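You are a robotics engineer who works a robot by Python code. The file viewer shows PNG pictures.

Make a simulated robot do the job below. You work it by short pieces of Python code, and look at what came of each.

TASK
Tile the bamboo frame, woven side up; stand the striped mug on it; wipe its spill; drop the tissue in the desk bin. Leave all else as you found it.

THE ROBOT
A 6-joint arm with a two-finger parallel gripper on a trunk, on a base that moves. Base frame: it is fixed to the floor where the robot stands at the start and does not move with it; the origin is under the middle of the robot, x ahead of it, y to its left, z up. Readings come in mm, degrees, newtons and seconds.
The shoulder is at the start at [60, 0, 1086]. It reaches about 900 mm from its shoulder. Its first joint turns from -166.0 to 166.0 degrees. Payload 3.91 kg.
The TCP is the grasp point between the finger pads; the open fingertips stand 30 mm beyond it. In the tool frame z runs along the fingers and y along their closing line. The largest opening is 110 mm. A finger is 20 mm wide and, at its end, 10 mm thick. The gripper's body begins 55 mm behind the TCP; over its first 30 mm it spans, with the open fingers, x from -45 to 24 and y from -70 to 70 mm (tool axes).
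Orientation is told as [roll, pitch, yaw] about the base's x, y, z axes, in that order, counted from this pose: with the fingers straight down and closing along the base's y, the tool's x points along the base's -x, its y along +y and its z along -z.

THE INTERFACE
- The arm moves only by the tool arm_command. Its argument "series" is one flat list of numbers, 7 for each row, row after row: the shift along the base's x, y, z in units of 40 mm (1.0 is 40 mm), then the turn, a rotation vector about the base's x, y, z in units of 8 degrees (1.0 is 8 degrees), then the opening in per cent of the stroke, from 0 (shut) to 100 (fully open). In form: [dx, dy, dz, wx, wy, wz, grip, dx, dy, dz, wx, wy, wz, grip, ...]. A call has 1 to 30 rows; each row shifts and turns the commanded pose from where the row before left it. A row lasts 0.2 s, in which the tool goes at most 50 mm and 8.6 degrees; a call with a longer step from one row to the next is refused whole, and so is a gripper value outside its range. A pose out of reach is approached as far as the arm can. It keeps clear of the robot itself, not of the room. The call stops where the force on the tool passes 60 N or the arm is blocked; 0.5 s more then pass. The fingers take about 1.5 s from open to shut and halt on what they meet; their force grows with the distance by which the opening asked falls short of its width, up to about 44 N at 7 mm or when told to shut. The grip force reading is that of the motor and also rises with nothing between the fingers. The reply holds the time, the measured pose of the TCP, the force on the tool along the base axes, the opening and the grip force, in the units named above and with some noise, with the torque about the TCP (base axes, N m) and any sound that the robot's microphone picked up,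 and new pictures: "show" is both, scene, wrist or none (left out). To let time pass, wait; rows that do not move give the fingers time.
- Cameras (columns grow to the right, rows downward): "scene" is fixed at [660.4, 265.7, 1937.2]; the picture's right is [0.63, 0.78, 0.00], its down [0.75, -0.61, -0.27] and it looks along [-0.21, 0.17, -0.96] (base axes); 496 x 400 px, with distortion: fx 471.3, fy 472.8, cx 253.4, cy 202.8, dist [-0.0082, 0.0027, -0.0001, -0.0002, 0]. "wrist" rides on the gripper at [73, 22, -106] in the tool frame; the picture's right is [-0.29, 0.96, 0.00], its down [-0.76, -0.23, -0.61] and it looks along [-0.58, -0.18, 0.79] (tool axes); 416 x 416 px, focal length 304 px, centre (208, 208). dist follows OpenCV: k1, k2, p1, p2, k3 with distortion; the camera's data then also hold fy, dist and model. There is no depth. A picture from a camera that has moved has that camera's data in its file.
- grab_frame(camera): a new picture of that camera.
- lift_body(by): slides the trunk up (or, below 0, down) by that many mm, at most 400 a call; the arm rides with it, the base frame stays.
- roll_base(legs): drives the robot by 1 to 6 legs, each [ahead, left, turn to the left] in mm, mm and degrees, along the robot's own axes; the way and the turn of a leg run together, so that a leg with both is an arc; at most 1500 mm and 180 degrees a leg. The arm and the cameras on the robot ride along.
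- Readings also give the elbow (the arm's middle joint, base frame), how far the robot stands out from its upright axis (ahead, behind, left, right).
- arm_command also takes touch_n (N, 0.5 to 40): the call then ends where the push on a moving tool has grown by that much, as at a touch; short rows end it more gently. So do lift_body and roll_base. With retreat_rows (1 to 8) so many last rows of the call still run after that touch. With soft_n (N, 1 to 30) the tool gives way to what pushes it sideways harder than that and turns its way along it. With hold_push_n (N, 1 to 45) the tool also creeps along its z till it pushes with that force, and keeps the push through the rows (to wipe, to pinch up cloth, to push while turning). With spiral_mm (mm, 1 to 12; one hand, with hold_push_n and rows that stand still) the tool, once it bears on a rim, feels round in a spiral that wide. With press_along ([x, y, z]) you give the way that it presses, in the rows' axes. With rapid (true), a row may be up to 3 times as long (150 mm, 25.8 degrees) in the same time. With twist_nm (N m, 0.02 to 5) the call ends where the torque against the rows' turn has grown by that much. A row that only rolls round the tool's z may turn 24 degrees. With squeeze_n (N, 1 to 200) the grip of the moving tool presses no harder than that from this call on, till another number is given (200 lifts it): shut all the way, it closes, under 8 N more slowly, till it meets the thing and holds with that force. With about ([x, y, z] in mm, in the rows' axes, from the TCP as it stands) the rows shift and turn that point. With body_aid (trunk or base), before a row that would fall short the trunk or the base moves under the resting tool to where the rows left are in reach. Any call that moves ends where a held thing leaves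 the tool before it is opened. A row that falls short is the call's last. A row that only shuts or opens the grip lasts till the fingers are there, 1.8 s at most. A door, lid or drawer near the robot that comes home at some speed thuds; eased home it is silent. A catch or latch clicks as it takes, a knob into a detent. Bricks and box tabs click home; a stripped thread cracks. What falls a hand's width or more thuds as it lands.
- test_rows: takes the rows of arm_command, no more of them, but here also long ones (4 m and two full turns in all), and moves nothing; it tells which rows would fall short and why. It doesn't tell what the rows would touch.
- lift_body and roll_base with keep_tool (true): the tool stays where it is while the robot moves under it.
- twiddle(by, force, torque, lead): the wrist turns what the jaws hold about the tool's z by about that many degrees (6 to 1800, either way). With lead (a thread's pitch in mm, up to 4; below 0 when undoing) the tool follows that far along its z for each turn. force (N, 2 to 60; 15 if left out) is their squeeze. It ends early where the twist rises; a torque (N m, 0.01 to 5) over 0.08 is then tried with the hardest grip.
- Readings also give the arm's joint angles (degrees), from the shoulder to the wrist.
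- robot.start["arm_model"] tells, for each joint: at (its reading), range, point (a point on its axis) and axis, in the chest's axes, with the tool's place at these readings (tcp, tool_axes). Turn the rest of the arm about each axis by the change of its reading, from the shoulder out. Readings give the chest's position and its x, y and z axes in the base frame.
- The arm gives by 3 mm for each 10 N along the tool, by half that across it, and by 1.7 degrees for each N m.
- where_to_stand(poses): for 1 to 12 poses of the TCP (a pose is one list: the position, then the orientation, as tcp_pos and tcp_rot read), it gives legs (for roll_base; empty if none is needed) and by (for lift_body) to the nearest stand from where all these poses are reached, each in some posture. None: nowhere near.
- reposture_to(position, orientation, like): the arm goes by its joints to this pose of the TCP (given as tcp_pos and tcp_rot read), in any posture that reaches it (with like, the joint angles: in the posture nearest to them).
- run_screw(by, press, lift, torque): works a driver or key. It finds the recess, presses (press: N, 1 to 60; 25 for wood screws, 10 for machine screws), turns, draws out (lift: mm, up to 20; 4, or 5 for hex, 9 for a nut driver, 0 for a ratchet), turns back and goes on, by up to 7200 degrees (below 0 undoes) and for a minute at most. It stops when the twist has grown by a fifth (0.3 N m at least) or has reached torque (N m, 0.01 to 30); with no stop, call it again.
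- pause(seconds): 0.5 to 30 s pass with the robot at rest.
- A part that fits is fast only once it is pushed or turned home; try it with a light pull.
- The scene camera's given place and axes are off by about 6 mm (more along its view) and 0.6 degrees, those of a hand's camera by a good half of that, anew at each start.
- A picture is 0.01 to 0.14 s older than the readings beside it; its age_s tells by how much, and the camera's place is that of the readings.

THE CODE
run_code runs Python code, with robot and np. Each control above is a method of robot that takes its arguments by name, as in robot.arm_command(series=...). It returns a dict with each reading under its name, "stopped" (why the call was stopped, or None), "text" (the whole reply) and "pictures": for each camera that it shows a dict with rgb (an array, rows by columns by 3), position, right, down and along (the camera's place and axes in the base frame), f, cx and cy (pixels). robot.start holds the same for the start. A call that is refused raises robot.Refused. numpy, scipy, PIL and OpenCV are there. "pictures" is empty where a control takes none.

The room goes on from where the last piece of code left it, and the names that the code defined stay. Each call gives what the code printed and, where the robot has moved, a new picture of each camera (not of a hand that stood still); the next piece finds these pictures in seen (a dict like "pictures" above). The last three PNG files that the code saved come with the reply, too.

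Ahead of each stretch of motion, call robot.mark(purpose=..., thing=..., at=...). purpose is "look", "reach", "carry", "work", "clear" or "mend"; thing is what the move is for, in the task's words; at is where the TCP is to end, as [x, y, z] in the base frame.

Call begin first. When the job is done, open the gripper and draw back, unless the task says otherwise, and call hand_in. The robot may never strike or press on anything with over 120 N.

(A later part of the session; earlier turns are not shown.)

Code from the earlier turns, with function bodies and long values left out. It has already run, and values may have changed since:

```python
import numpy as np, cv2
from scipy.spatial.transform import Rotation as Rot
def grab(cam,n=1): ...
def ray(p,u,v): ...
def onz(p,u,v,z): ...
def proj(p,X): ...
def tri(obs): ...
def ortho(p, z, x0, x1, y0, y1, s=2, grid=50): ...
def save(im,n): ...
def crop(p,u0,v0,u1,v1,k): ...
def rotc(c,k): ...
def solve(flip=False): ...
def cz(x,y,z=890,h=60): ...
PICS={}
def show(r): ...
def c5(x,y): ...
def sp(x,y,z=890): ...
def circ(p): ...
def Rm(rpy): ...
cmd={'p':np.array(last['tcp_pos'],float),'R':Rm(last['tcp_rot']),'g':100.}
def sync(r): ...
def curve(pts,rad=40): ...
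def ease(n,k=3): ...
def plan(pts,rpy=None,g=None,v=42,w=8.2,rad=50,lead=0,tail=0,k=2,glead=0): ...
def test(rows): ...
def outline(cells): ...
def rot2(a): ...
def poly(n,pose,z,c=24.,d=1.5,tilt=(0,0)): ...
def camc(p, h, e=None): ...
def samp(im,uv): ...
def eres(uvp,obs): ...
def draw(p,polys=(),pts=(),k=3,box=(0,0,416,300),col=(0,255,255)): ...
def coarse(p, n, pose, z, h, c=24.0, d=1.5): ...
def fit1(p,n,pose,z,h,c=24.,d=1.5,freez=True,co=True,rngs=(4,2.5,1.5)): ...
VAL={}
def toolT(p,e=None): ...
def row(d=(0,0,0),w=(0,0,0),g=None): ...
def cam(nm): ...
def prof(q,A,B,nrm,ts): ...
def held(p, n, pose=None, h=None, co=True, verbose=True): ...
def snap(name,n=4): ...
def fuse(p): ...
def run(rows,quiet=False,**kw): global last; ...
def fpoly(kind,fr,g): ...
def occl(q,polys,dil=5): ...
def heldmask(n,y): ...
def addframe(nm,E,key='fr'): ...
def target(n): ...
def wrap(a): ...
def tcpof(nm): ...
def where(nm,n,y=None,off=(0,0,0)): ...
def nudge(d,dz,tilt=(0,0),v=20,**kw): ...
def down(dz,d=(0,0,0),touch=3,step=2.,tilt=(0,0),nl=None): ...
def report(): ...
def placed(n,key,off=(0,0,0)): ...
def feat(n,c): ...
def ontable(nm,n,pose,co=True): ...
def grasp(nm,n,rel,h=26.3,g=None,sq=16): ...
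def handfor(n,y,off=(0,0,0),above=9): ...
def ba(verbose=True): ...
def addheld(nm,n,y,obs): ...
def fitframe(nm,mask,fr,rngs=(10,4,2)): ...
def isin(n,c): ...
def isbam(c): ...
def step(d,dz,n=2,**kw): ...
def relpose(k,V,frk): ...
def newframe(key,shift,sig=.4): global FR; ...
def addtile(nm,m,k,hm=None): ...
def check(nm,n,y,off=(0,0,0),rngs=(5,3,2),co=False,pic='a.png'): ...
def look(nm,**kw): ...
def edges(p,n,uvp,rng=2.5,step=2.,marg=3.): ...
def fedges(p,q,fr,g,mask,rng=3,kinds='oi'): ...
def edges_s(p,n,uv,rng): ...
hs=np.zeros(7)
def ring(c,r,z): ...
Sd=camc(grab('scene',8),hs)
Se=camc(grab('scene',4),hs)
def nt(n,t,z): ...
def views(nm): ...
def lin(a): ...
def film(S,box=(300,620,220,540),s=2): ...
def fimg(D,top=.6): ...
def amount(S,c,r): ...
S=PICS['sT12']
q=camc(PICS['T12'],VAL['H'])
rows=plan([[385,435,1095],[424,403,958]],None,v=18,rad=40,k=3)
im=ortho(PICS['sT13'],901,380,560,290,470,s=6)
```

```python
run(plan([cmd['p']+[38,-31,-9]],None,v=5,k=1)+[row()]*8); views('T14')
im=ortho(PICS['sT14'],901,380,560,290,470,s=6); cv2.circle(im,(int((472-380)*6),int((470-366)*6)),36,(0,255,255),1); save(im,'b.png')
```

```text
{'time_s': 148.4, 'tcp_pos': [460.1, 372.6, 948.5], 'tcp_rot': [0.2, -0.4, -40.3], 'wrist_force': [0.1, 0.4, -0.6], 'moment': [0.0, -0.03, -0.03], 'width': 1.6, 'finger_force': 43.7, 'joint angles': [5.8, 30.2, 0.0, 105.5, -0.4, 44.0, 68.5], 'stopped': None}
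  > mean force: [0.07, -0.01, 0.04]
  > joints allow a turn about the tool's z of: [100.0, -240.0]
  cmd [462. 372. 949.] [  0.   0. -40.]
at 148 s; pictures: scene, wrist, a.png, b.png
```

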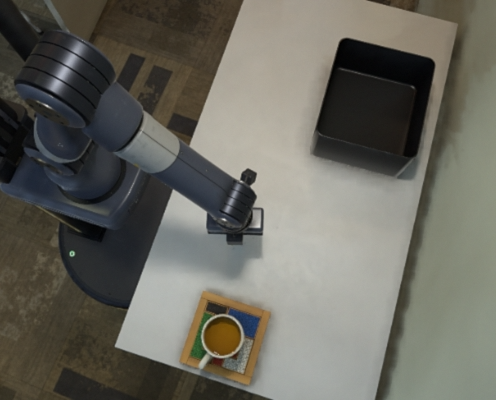

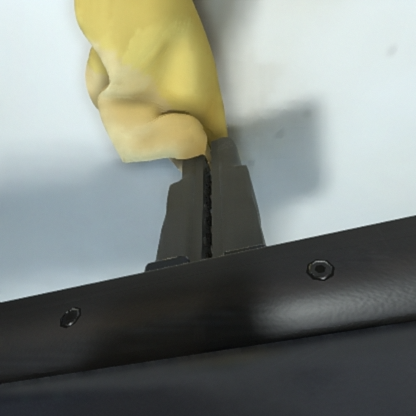

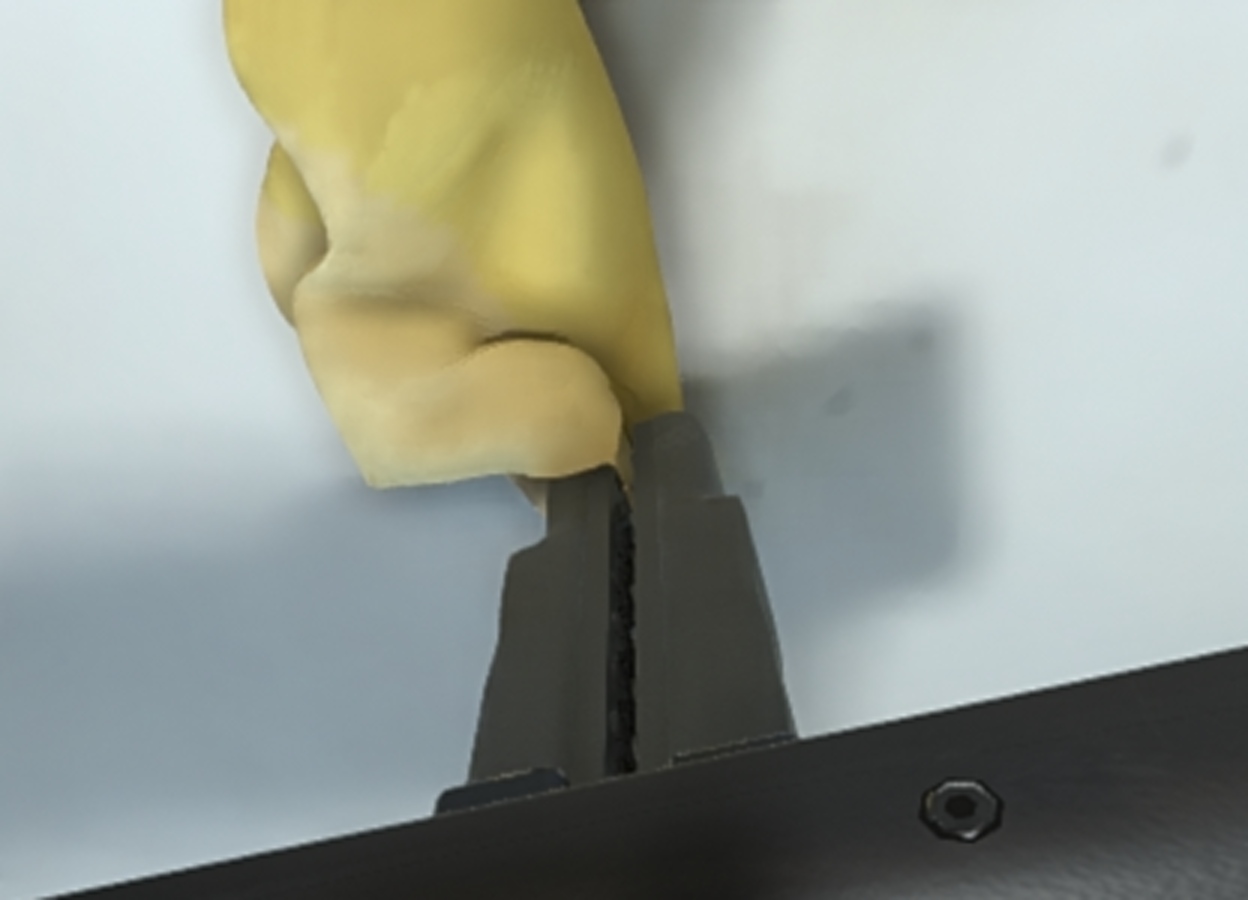

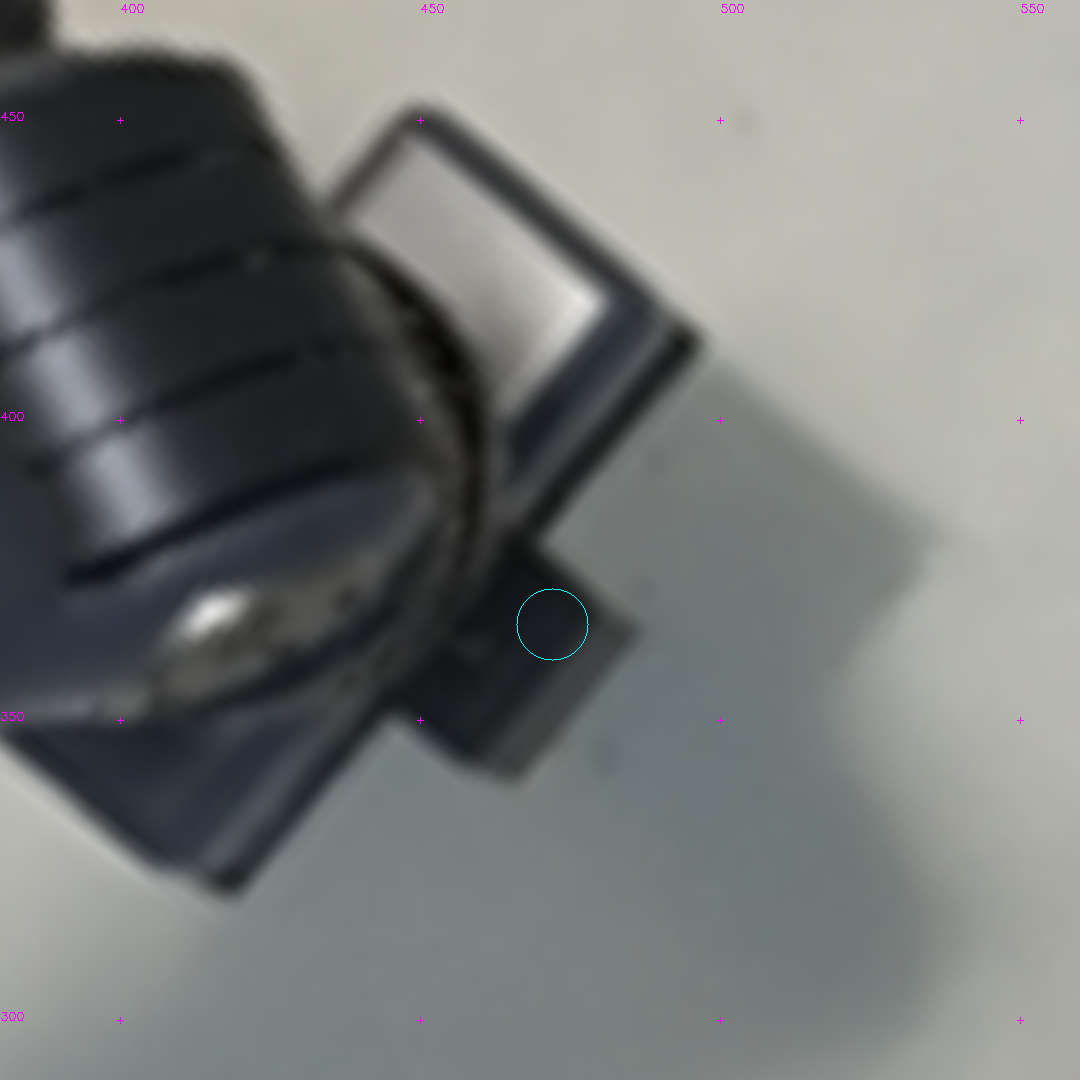

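```python
robot.mark(purpose='work',thing='spill',at=[506,376,941])
run(plan([[480,363,941],[506,376,941]],None,v=3.5,k=1,rad=10)+[row()]*8,touch_n=8); views('T15')
q=camc(PICS['T15'],VAL['H']); save(draw(q,[proj(q,ring((472,366),6,900))]),'a.png')
```

```text
{'time_s': 153.2, 'tcp_pos': [505.0, 375.5, 941.2], 'tcp_rot': [0.2, -0.4, -40.3], 'wrist_force': [-0.1, -0.8, 0.0], 'moment': [0.01, 0.03, -0.04], 'width': 1.6, 'finger_force': 44.0, 'joint angles': [8.2, 35.8, 0.0, 97.6, -0.3, 46.3, 66.0], 'stopped': None}
  > mean force: [0.0, -0.17, -0.07]
  > joints allow a turn about the tool's z of: [100.0, -230.0]
  cmd [506. 376. 941.] [  0.   0. -40.]
at 153 s; pictures: scene, wrist, b.png, a.png
```

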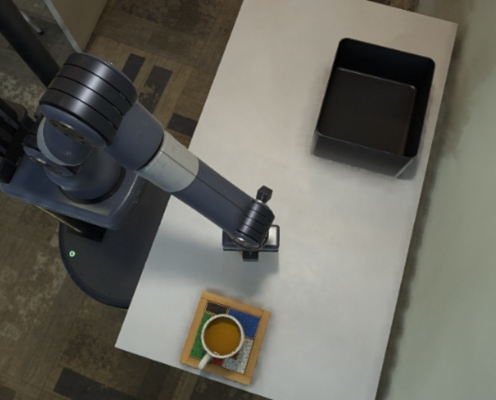

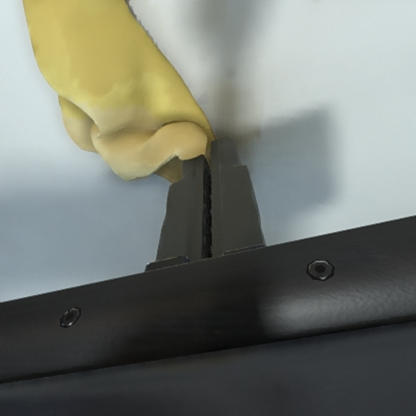

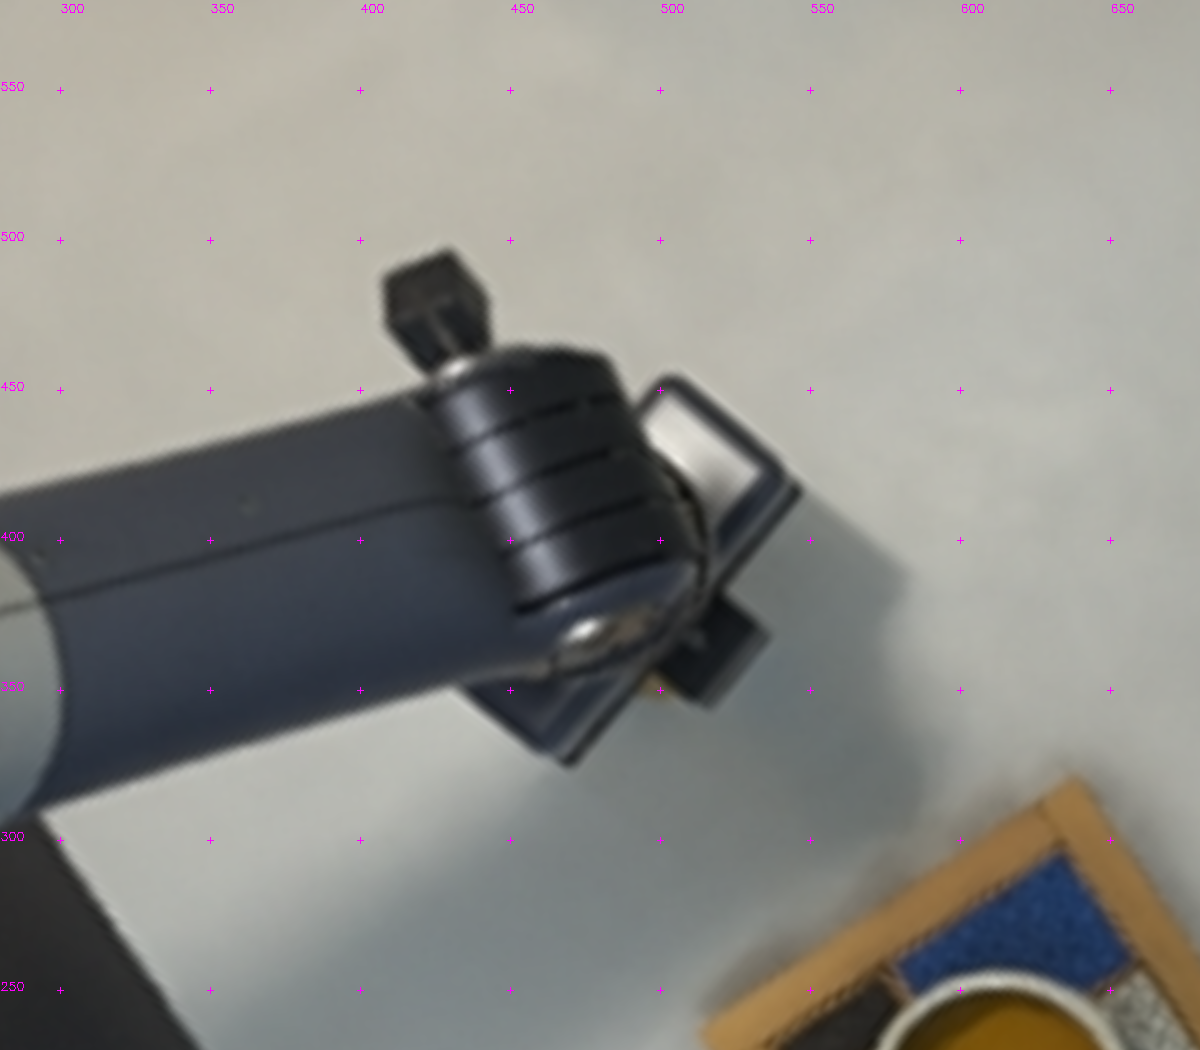

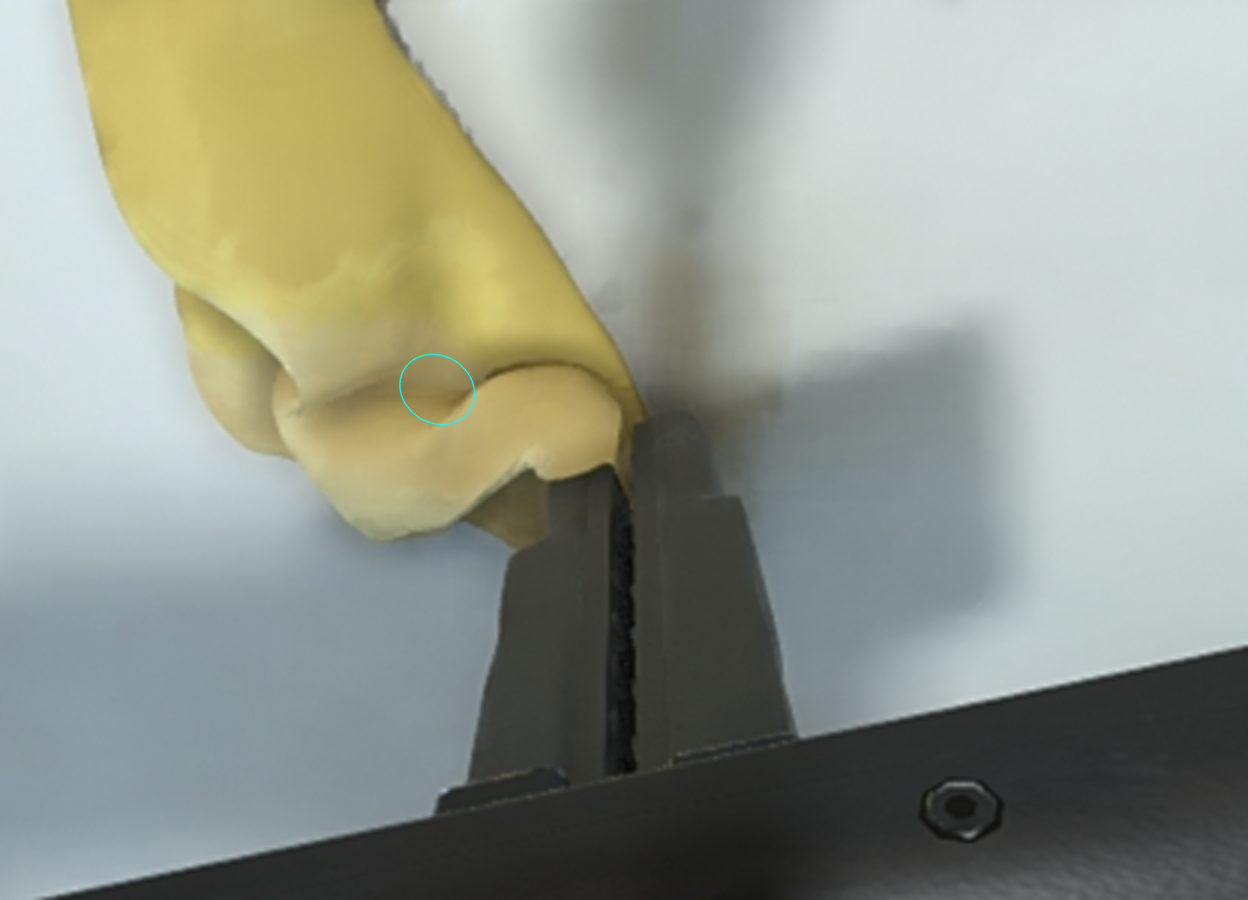

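```python
run(plan([[505,415,942]],None,v=4.5,k=1),quiet=True)
robot.mark(purpose='carry',thing='tissue',at=[float(v) for v in nt(785,410,1100)])
rows=plan([[490,430,1100],[455,520,1215]],None,v=28,rad=50,k=2); run(rows); views('T16'); PICS['sT16']=camc(grab('scene',12),hs); save(fimg(film(PICS['sT16'])[0]),'c.png')
```

```text
{'time_s': 159.1, 'tcp_pos': [456.2, 519.3, 1213.4], 'tcp_rot': [0.2, -0.4, -40.3], 'wrist_force': [0.2, -0.1, -0.3], 'moment': [-0.01, -0.01, -0.08], 'width': 1.6, 'finger_force': 44.0, 'joint angles': [-11.1, 23.4, 0.0, 63.5, -0.3, 92.8, 85.2], 'stopped': None}
  > joints allow a turn about the tool's z of: [80.0, -250.0]
  cmd [ 455.  520. 1215.] [  0.   0. -40.]
at 162 s; pictures: scene, wrist, a.png, b.png, c.png
```

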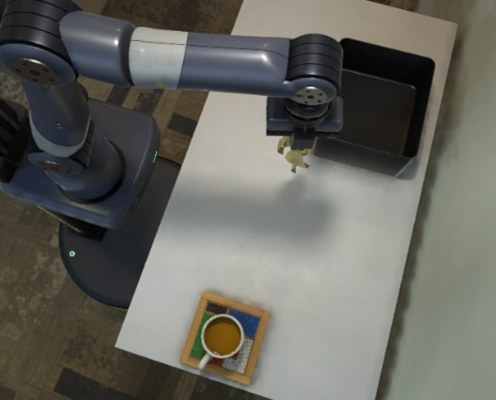

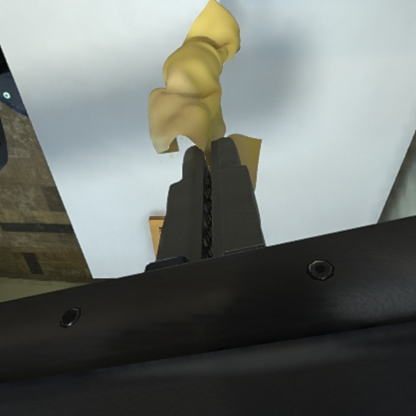

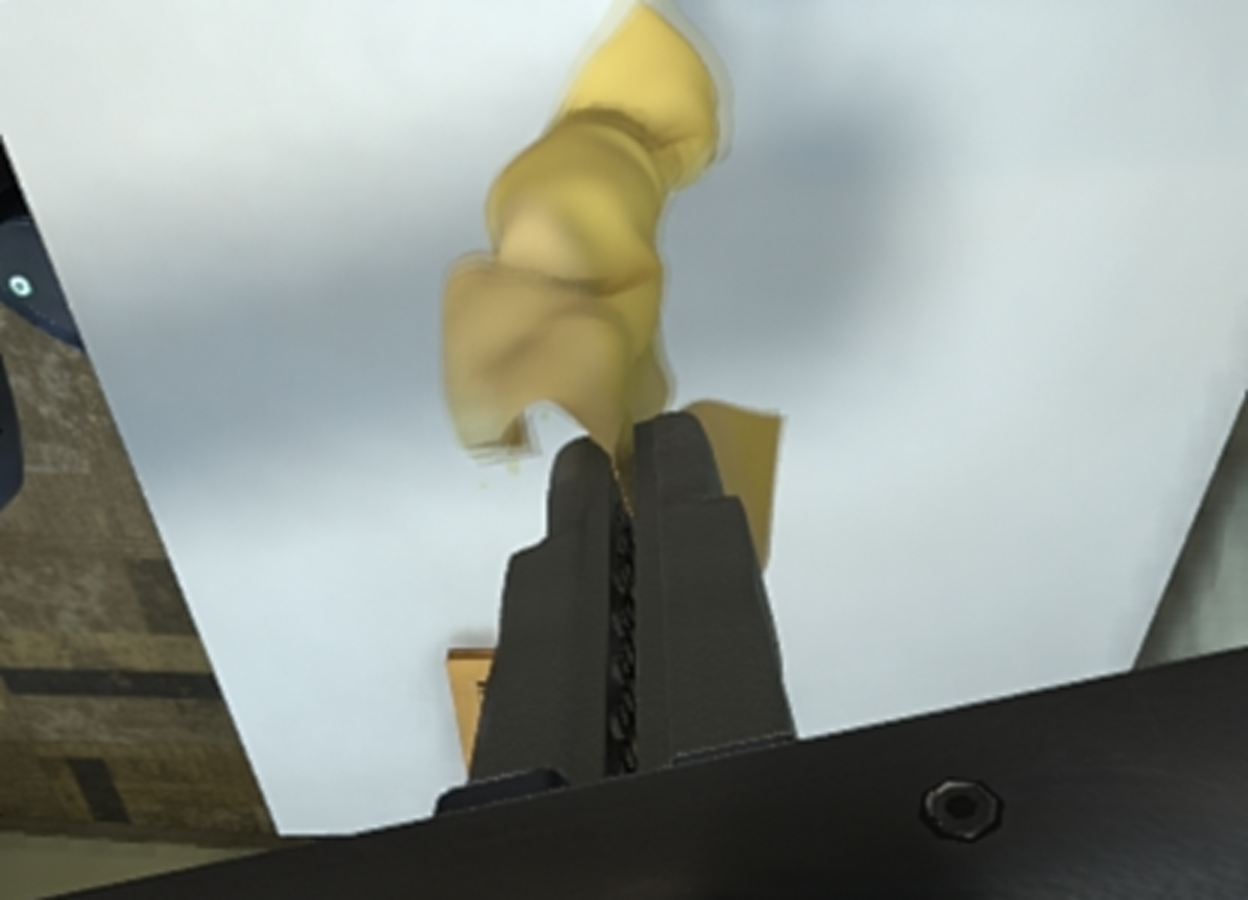

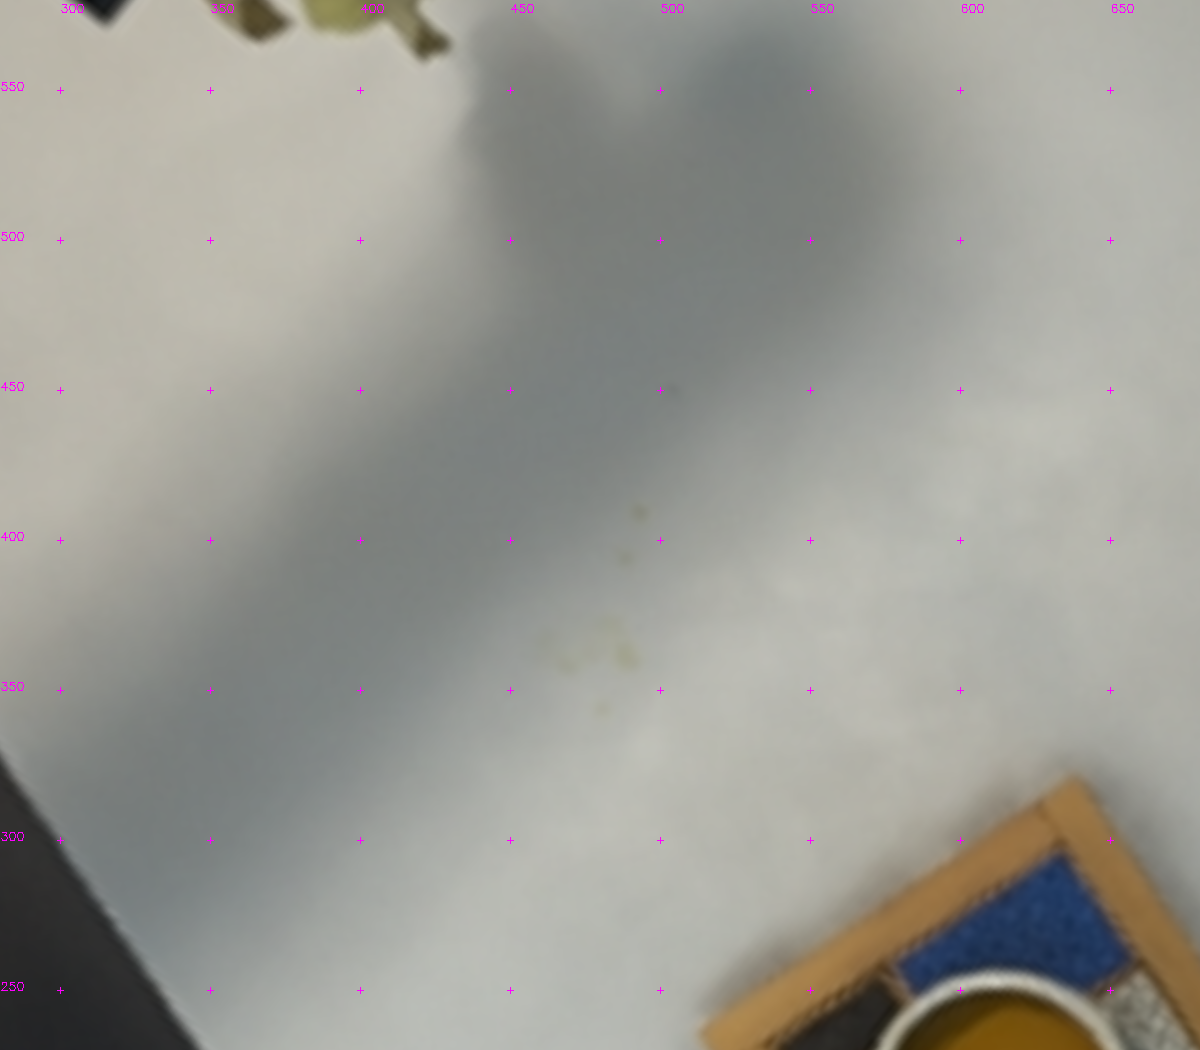

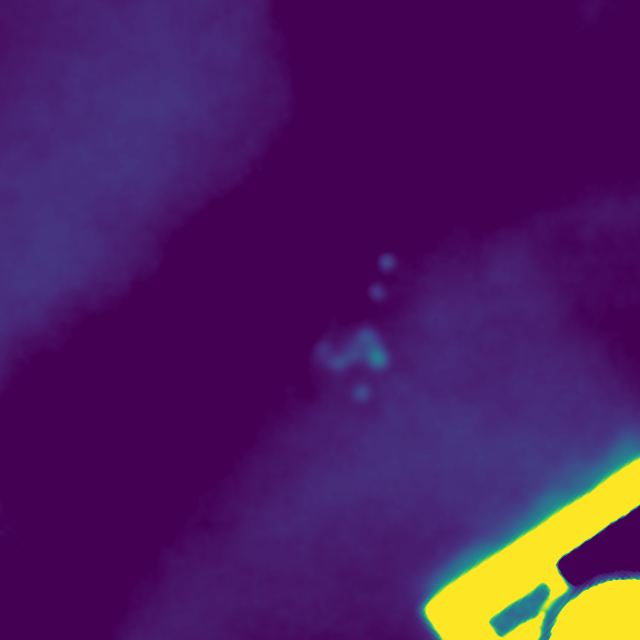

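```python
ax=np.array([np.sin(np.radians(63)),-np.cos(np.radians(63)),0])
Rb=Rot.from_rotvec(ax*24,degrees=True)*Rm([0,0,-36])
B=nt(780,403,1075); print(B)
robot.mark(purpose='carry',thing='tissue',at=[float(v) for v in B])
rows=plan([[445,620,1250],nt(778,402,1245),B],Rb,v=30,rad=45,k=3,tail=8); print(len(rows))
res=robot.test_rows(series=[float(x) for rw in rows for x in rw])['text']; print(res)
if res.startswith('every'):
    run(rows); p=snap('B1'); save(crop(p,0,0,416,300,3),'a.png')
```

```text
[ 425.295  768.196 1075.   ]
17
every row is in reach
{'time_s': 166.2, 'tcp_pos': [426.1, 767.1, 1075.6], 'tcp_rot': [23.6, 3.4, -35.3], 'wrist_force': [0.9, 0.0, 0.2], 'moment': [-0.05, 0.05, 0.01], 'width': 1.6, 'finger_force': 43.9, 'joint angles': [-29.0, 44.7, 0.0, 58.0, -0.3, 53.4, 99.0], 'stopped': None}
  > joints allow a turn about the tool's z of: [70.0, -270.0]
  cmd [ 425.29  768.2  1075.  ] [ 23.74   3.65 -35.23]
at 167 s; pictures: scene, wrist, a.png
```

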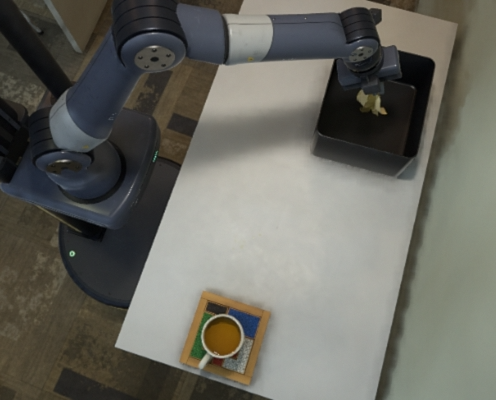

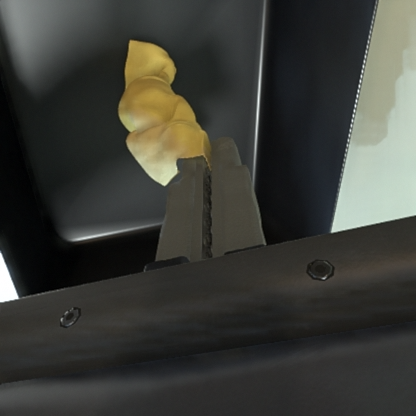

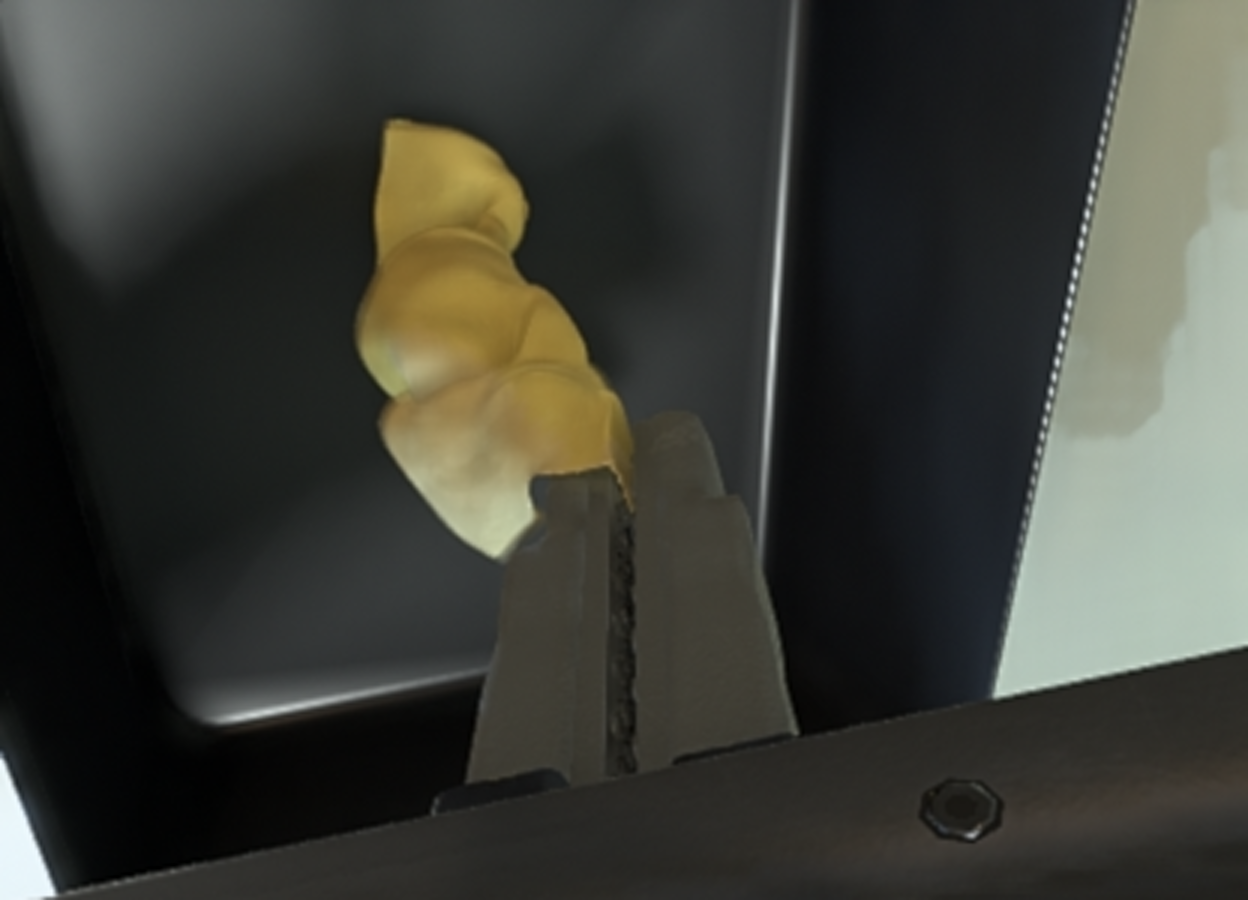

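```python
robot.mark(purpose='clear',thing='tissue',at=[float(v) for v in nt(560,300,1180)])
run([row(g=80),row(g=80),row(g=80)]); p=snap('B2'); save(crop(p,0,0,416,300,3),'a.png')
```

```text
{'time_s': 169.0, 'tcp_pos': [426.2, 767.2, 1076.1], 'tcp_rot': [24.0, 3.2, -35.3], 'wrist_force': [0.5, 0.3, -0.2], 'moment': [0.0, -0.05, 0.01], 'width': 87.9, 'finger_force': 0.0, 'joint angles': [-29.0, 44.6, 0.0, 58.1, -0.5, 53.2, 99.2], 'stopped': None}
  > mean force: [0.13, -0.02, -0.08]
  > joints allow a turn about the tool's z of: [70.0, -270.0]
  cmd [ 425.29  768.2  1075.  ] [ 23.74   3.65 -35.23]
at 169 s; pictures: scene, wrist, a.png
```

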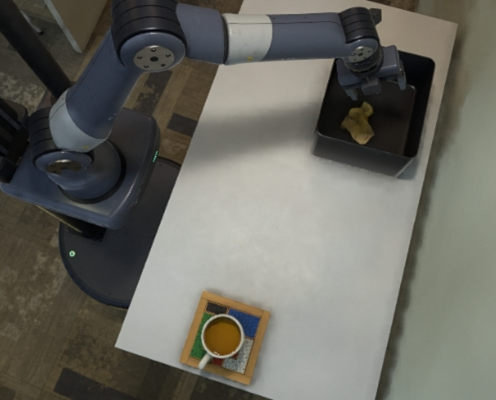

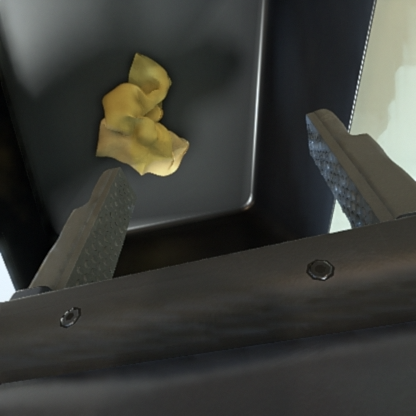

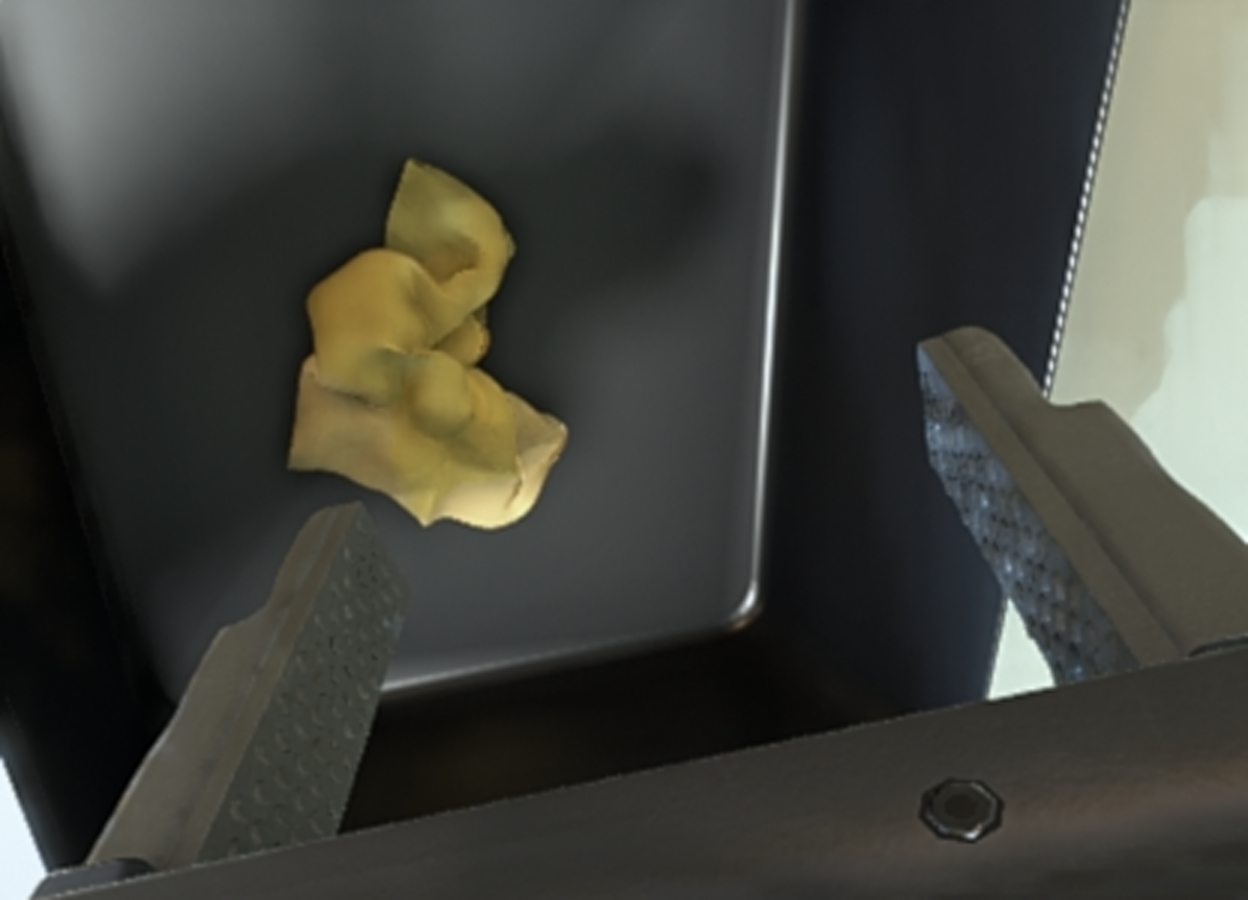

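```python
rows=plan([nt(745,385,1170),nt(560,300,1180)],[0,0,-36],g=100,v=40,rad=50,lead=1); test(rows); run(rows)
Sz=camc(grab('scene',10),hs); save(crop(Sz,100,0,496,400,3),'a.png'); save(ortho(Sz,901,330,730,100,500,s=3,grid=0),'b.png'); print(amount(Sz,(475,362),25))
```

```text
every row is in reach
{'time_s': 172.0, 'tcp_pos': [299.2, 560.0, 1179.2], 'tcp_rot': [0.1, -0.4, -36.1], 'wrist_force': [0.5, -0.4, 0.5], 'moment': [0.0, 0.0, 0.04], 'width': 109.8, 'finger_force': 0.1, 'joint angles': [-31.6, 15.1, 0.0, 80.1, -0.3, 84.8, 101.5], 'stopped': None}
  > joints allow a turn about the tool's z of: [70.0, -270.0]
  cmd [ 299.42  560.4  1180.  ] [  0.  -0. -36.]
-6.852268
at 172 s; pictures: scene, wrist, a.png, b.png
```

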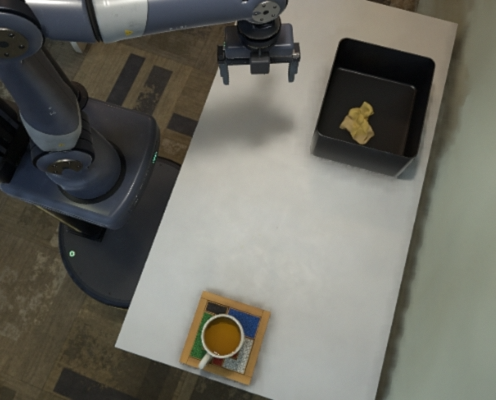

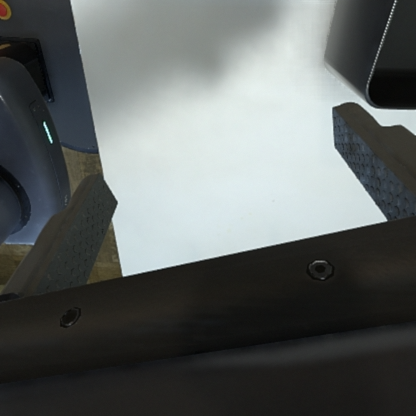

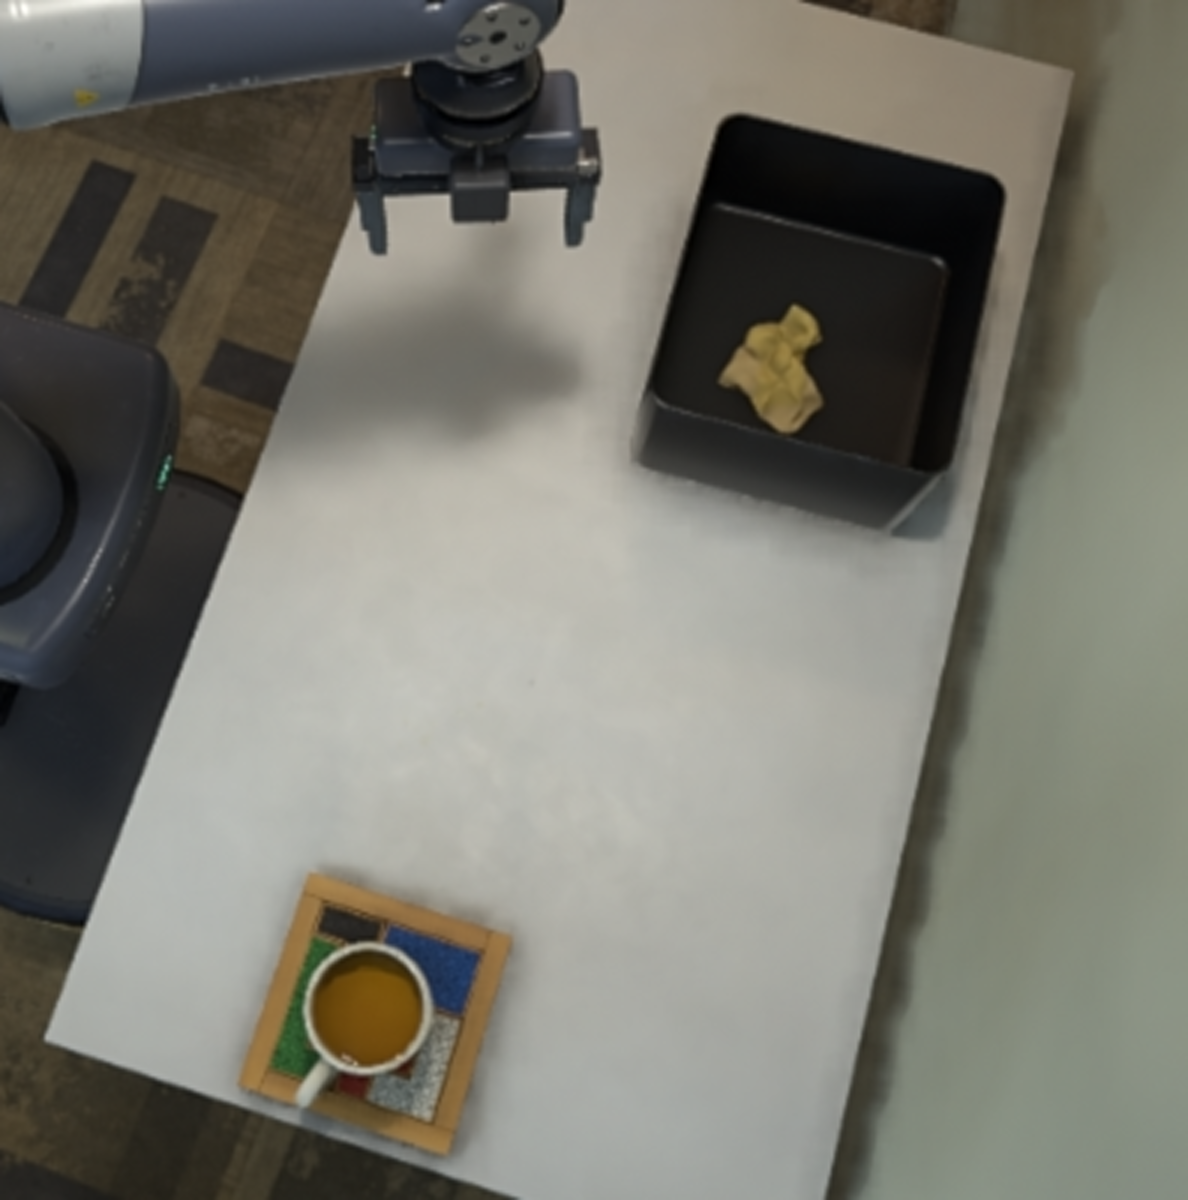

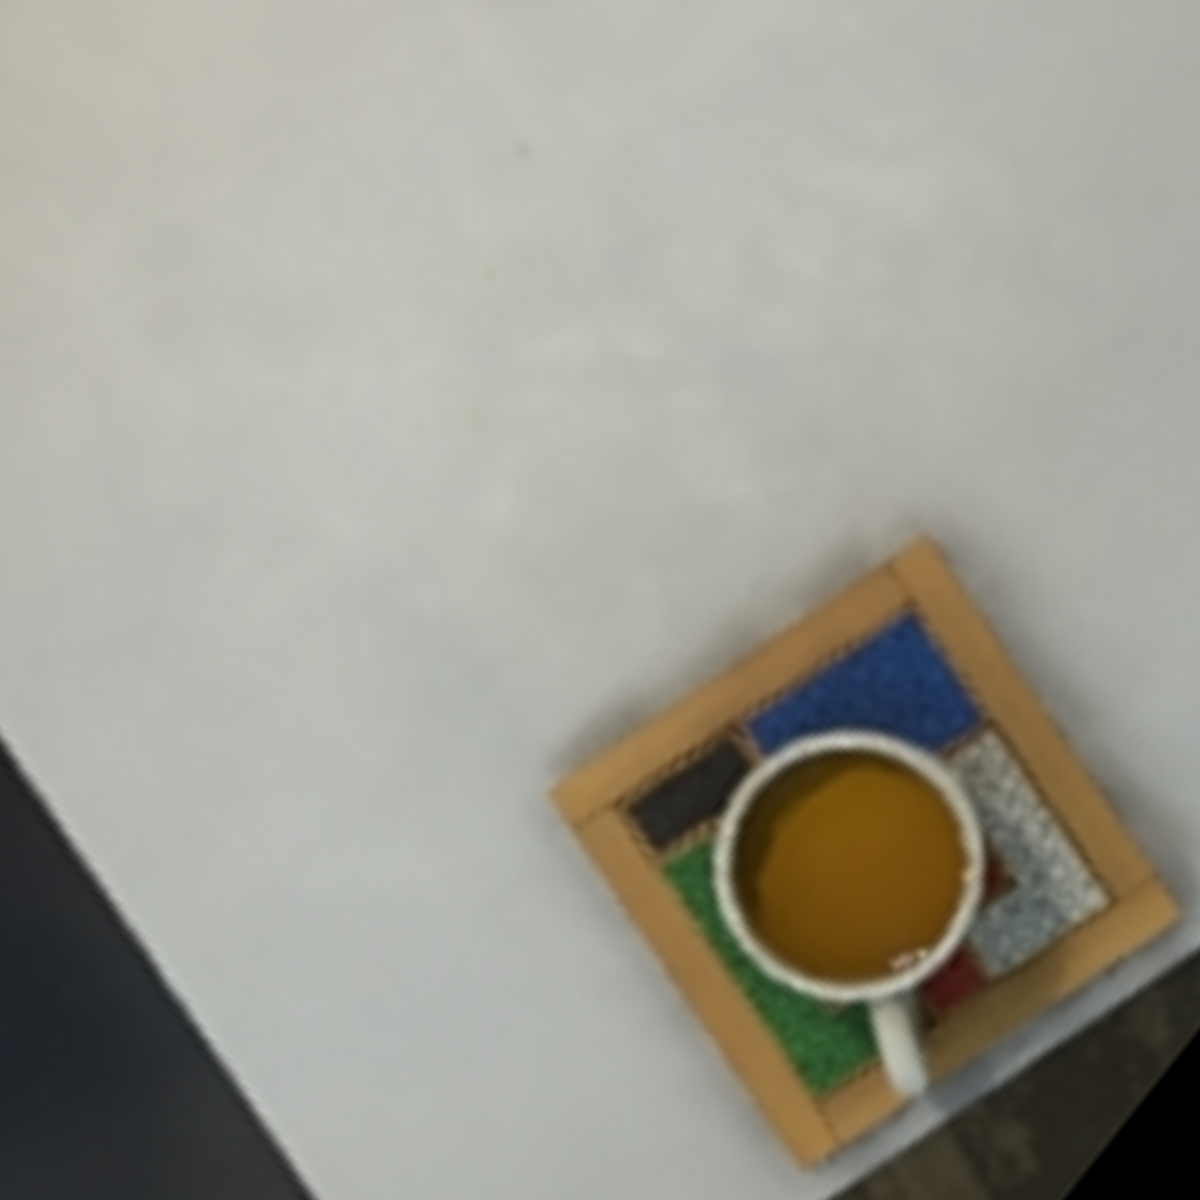

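Request:
hand_in()

```text
Handed in.
```

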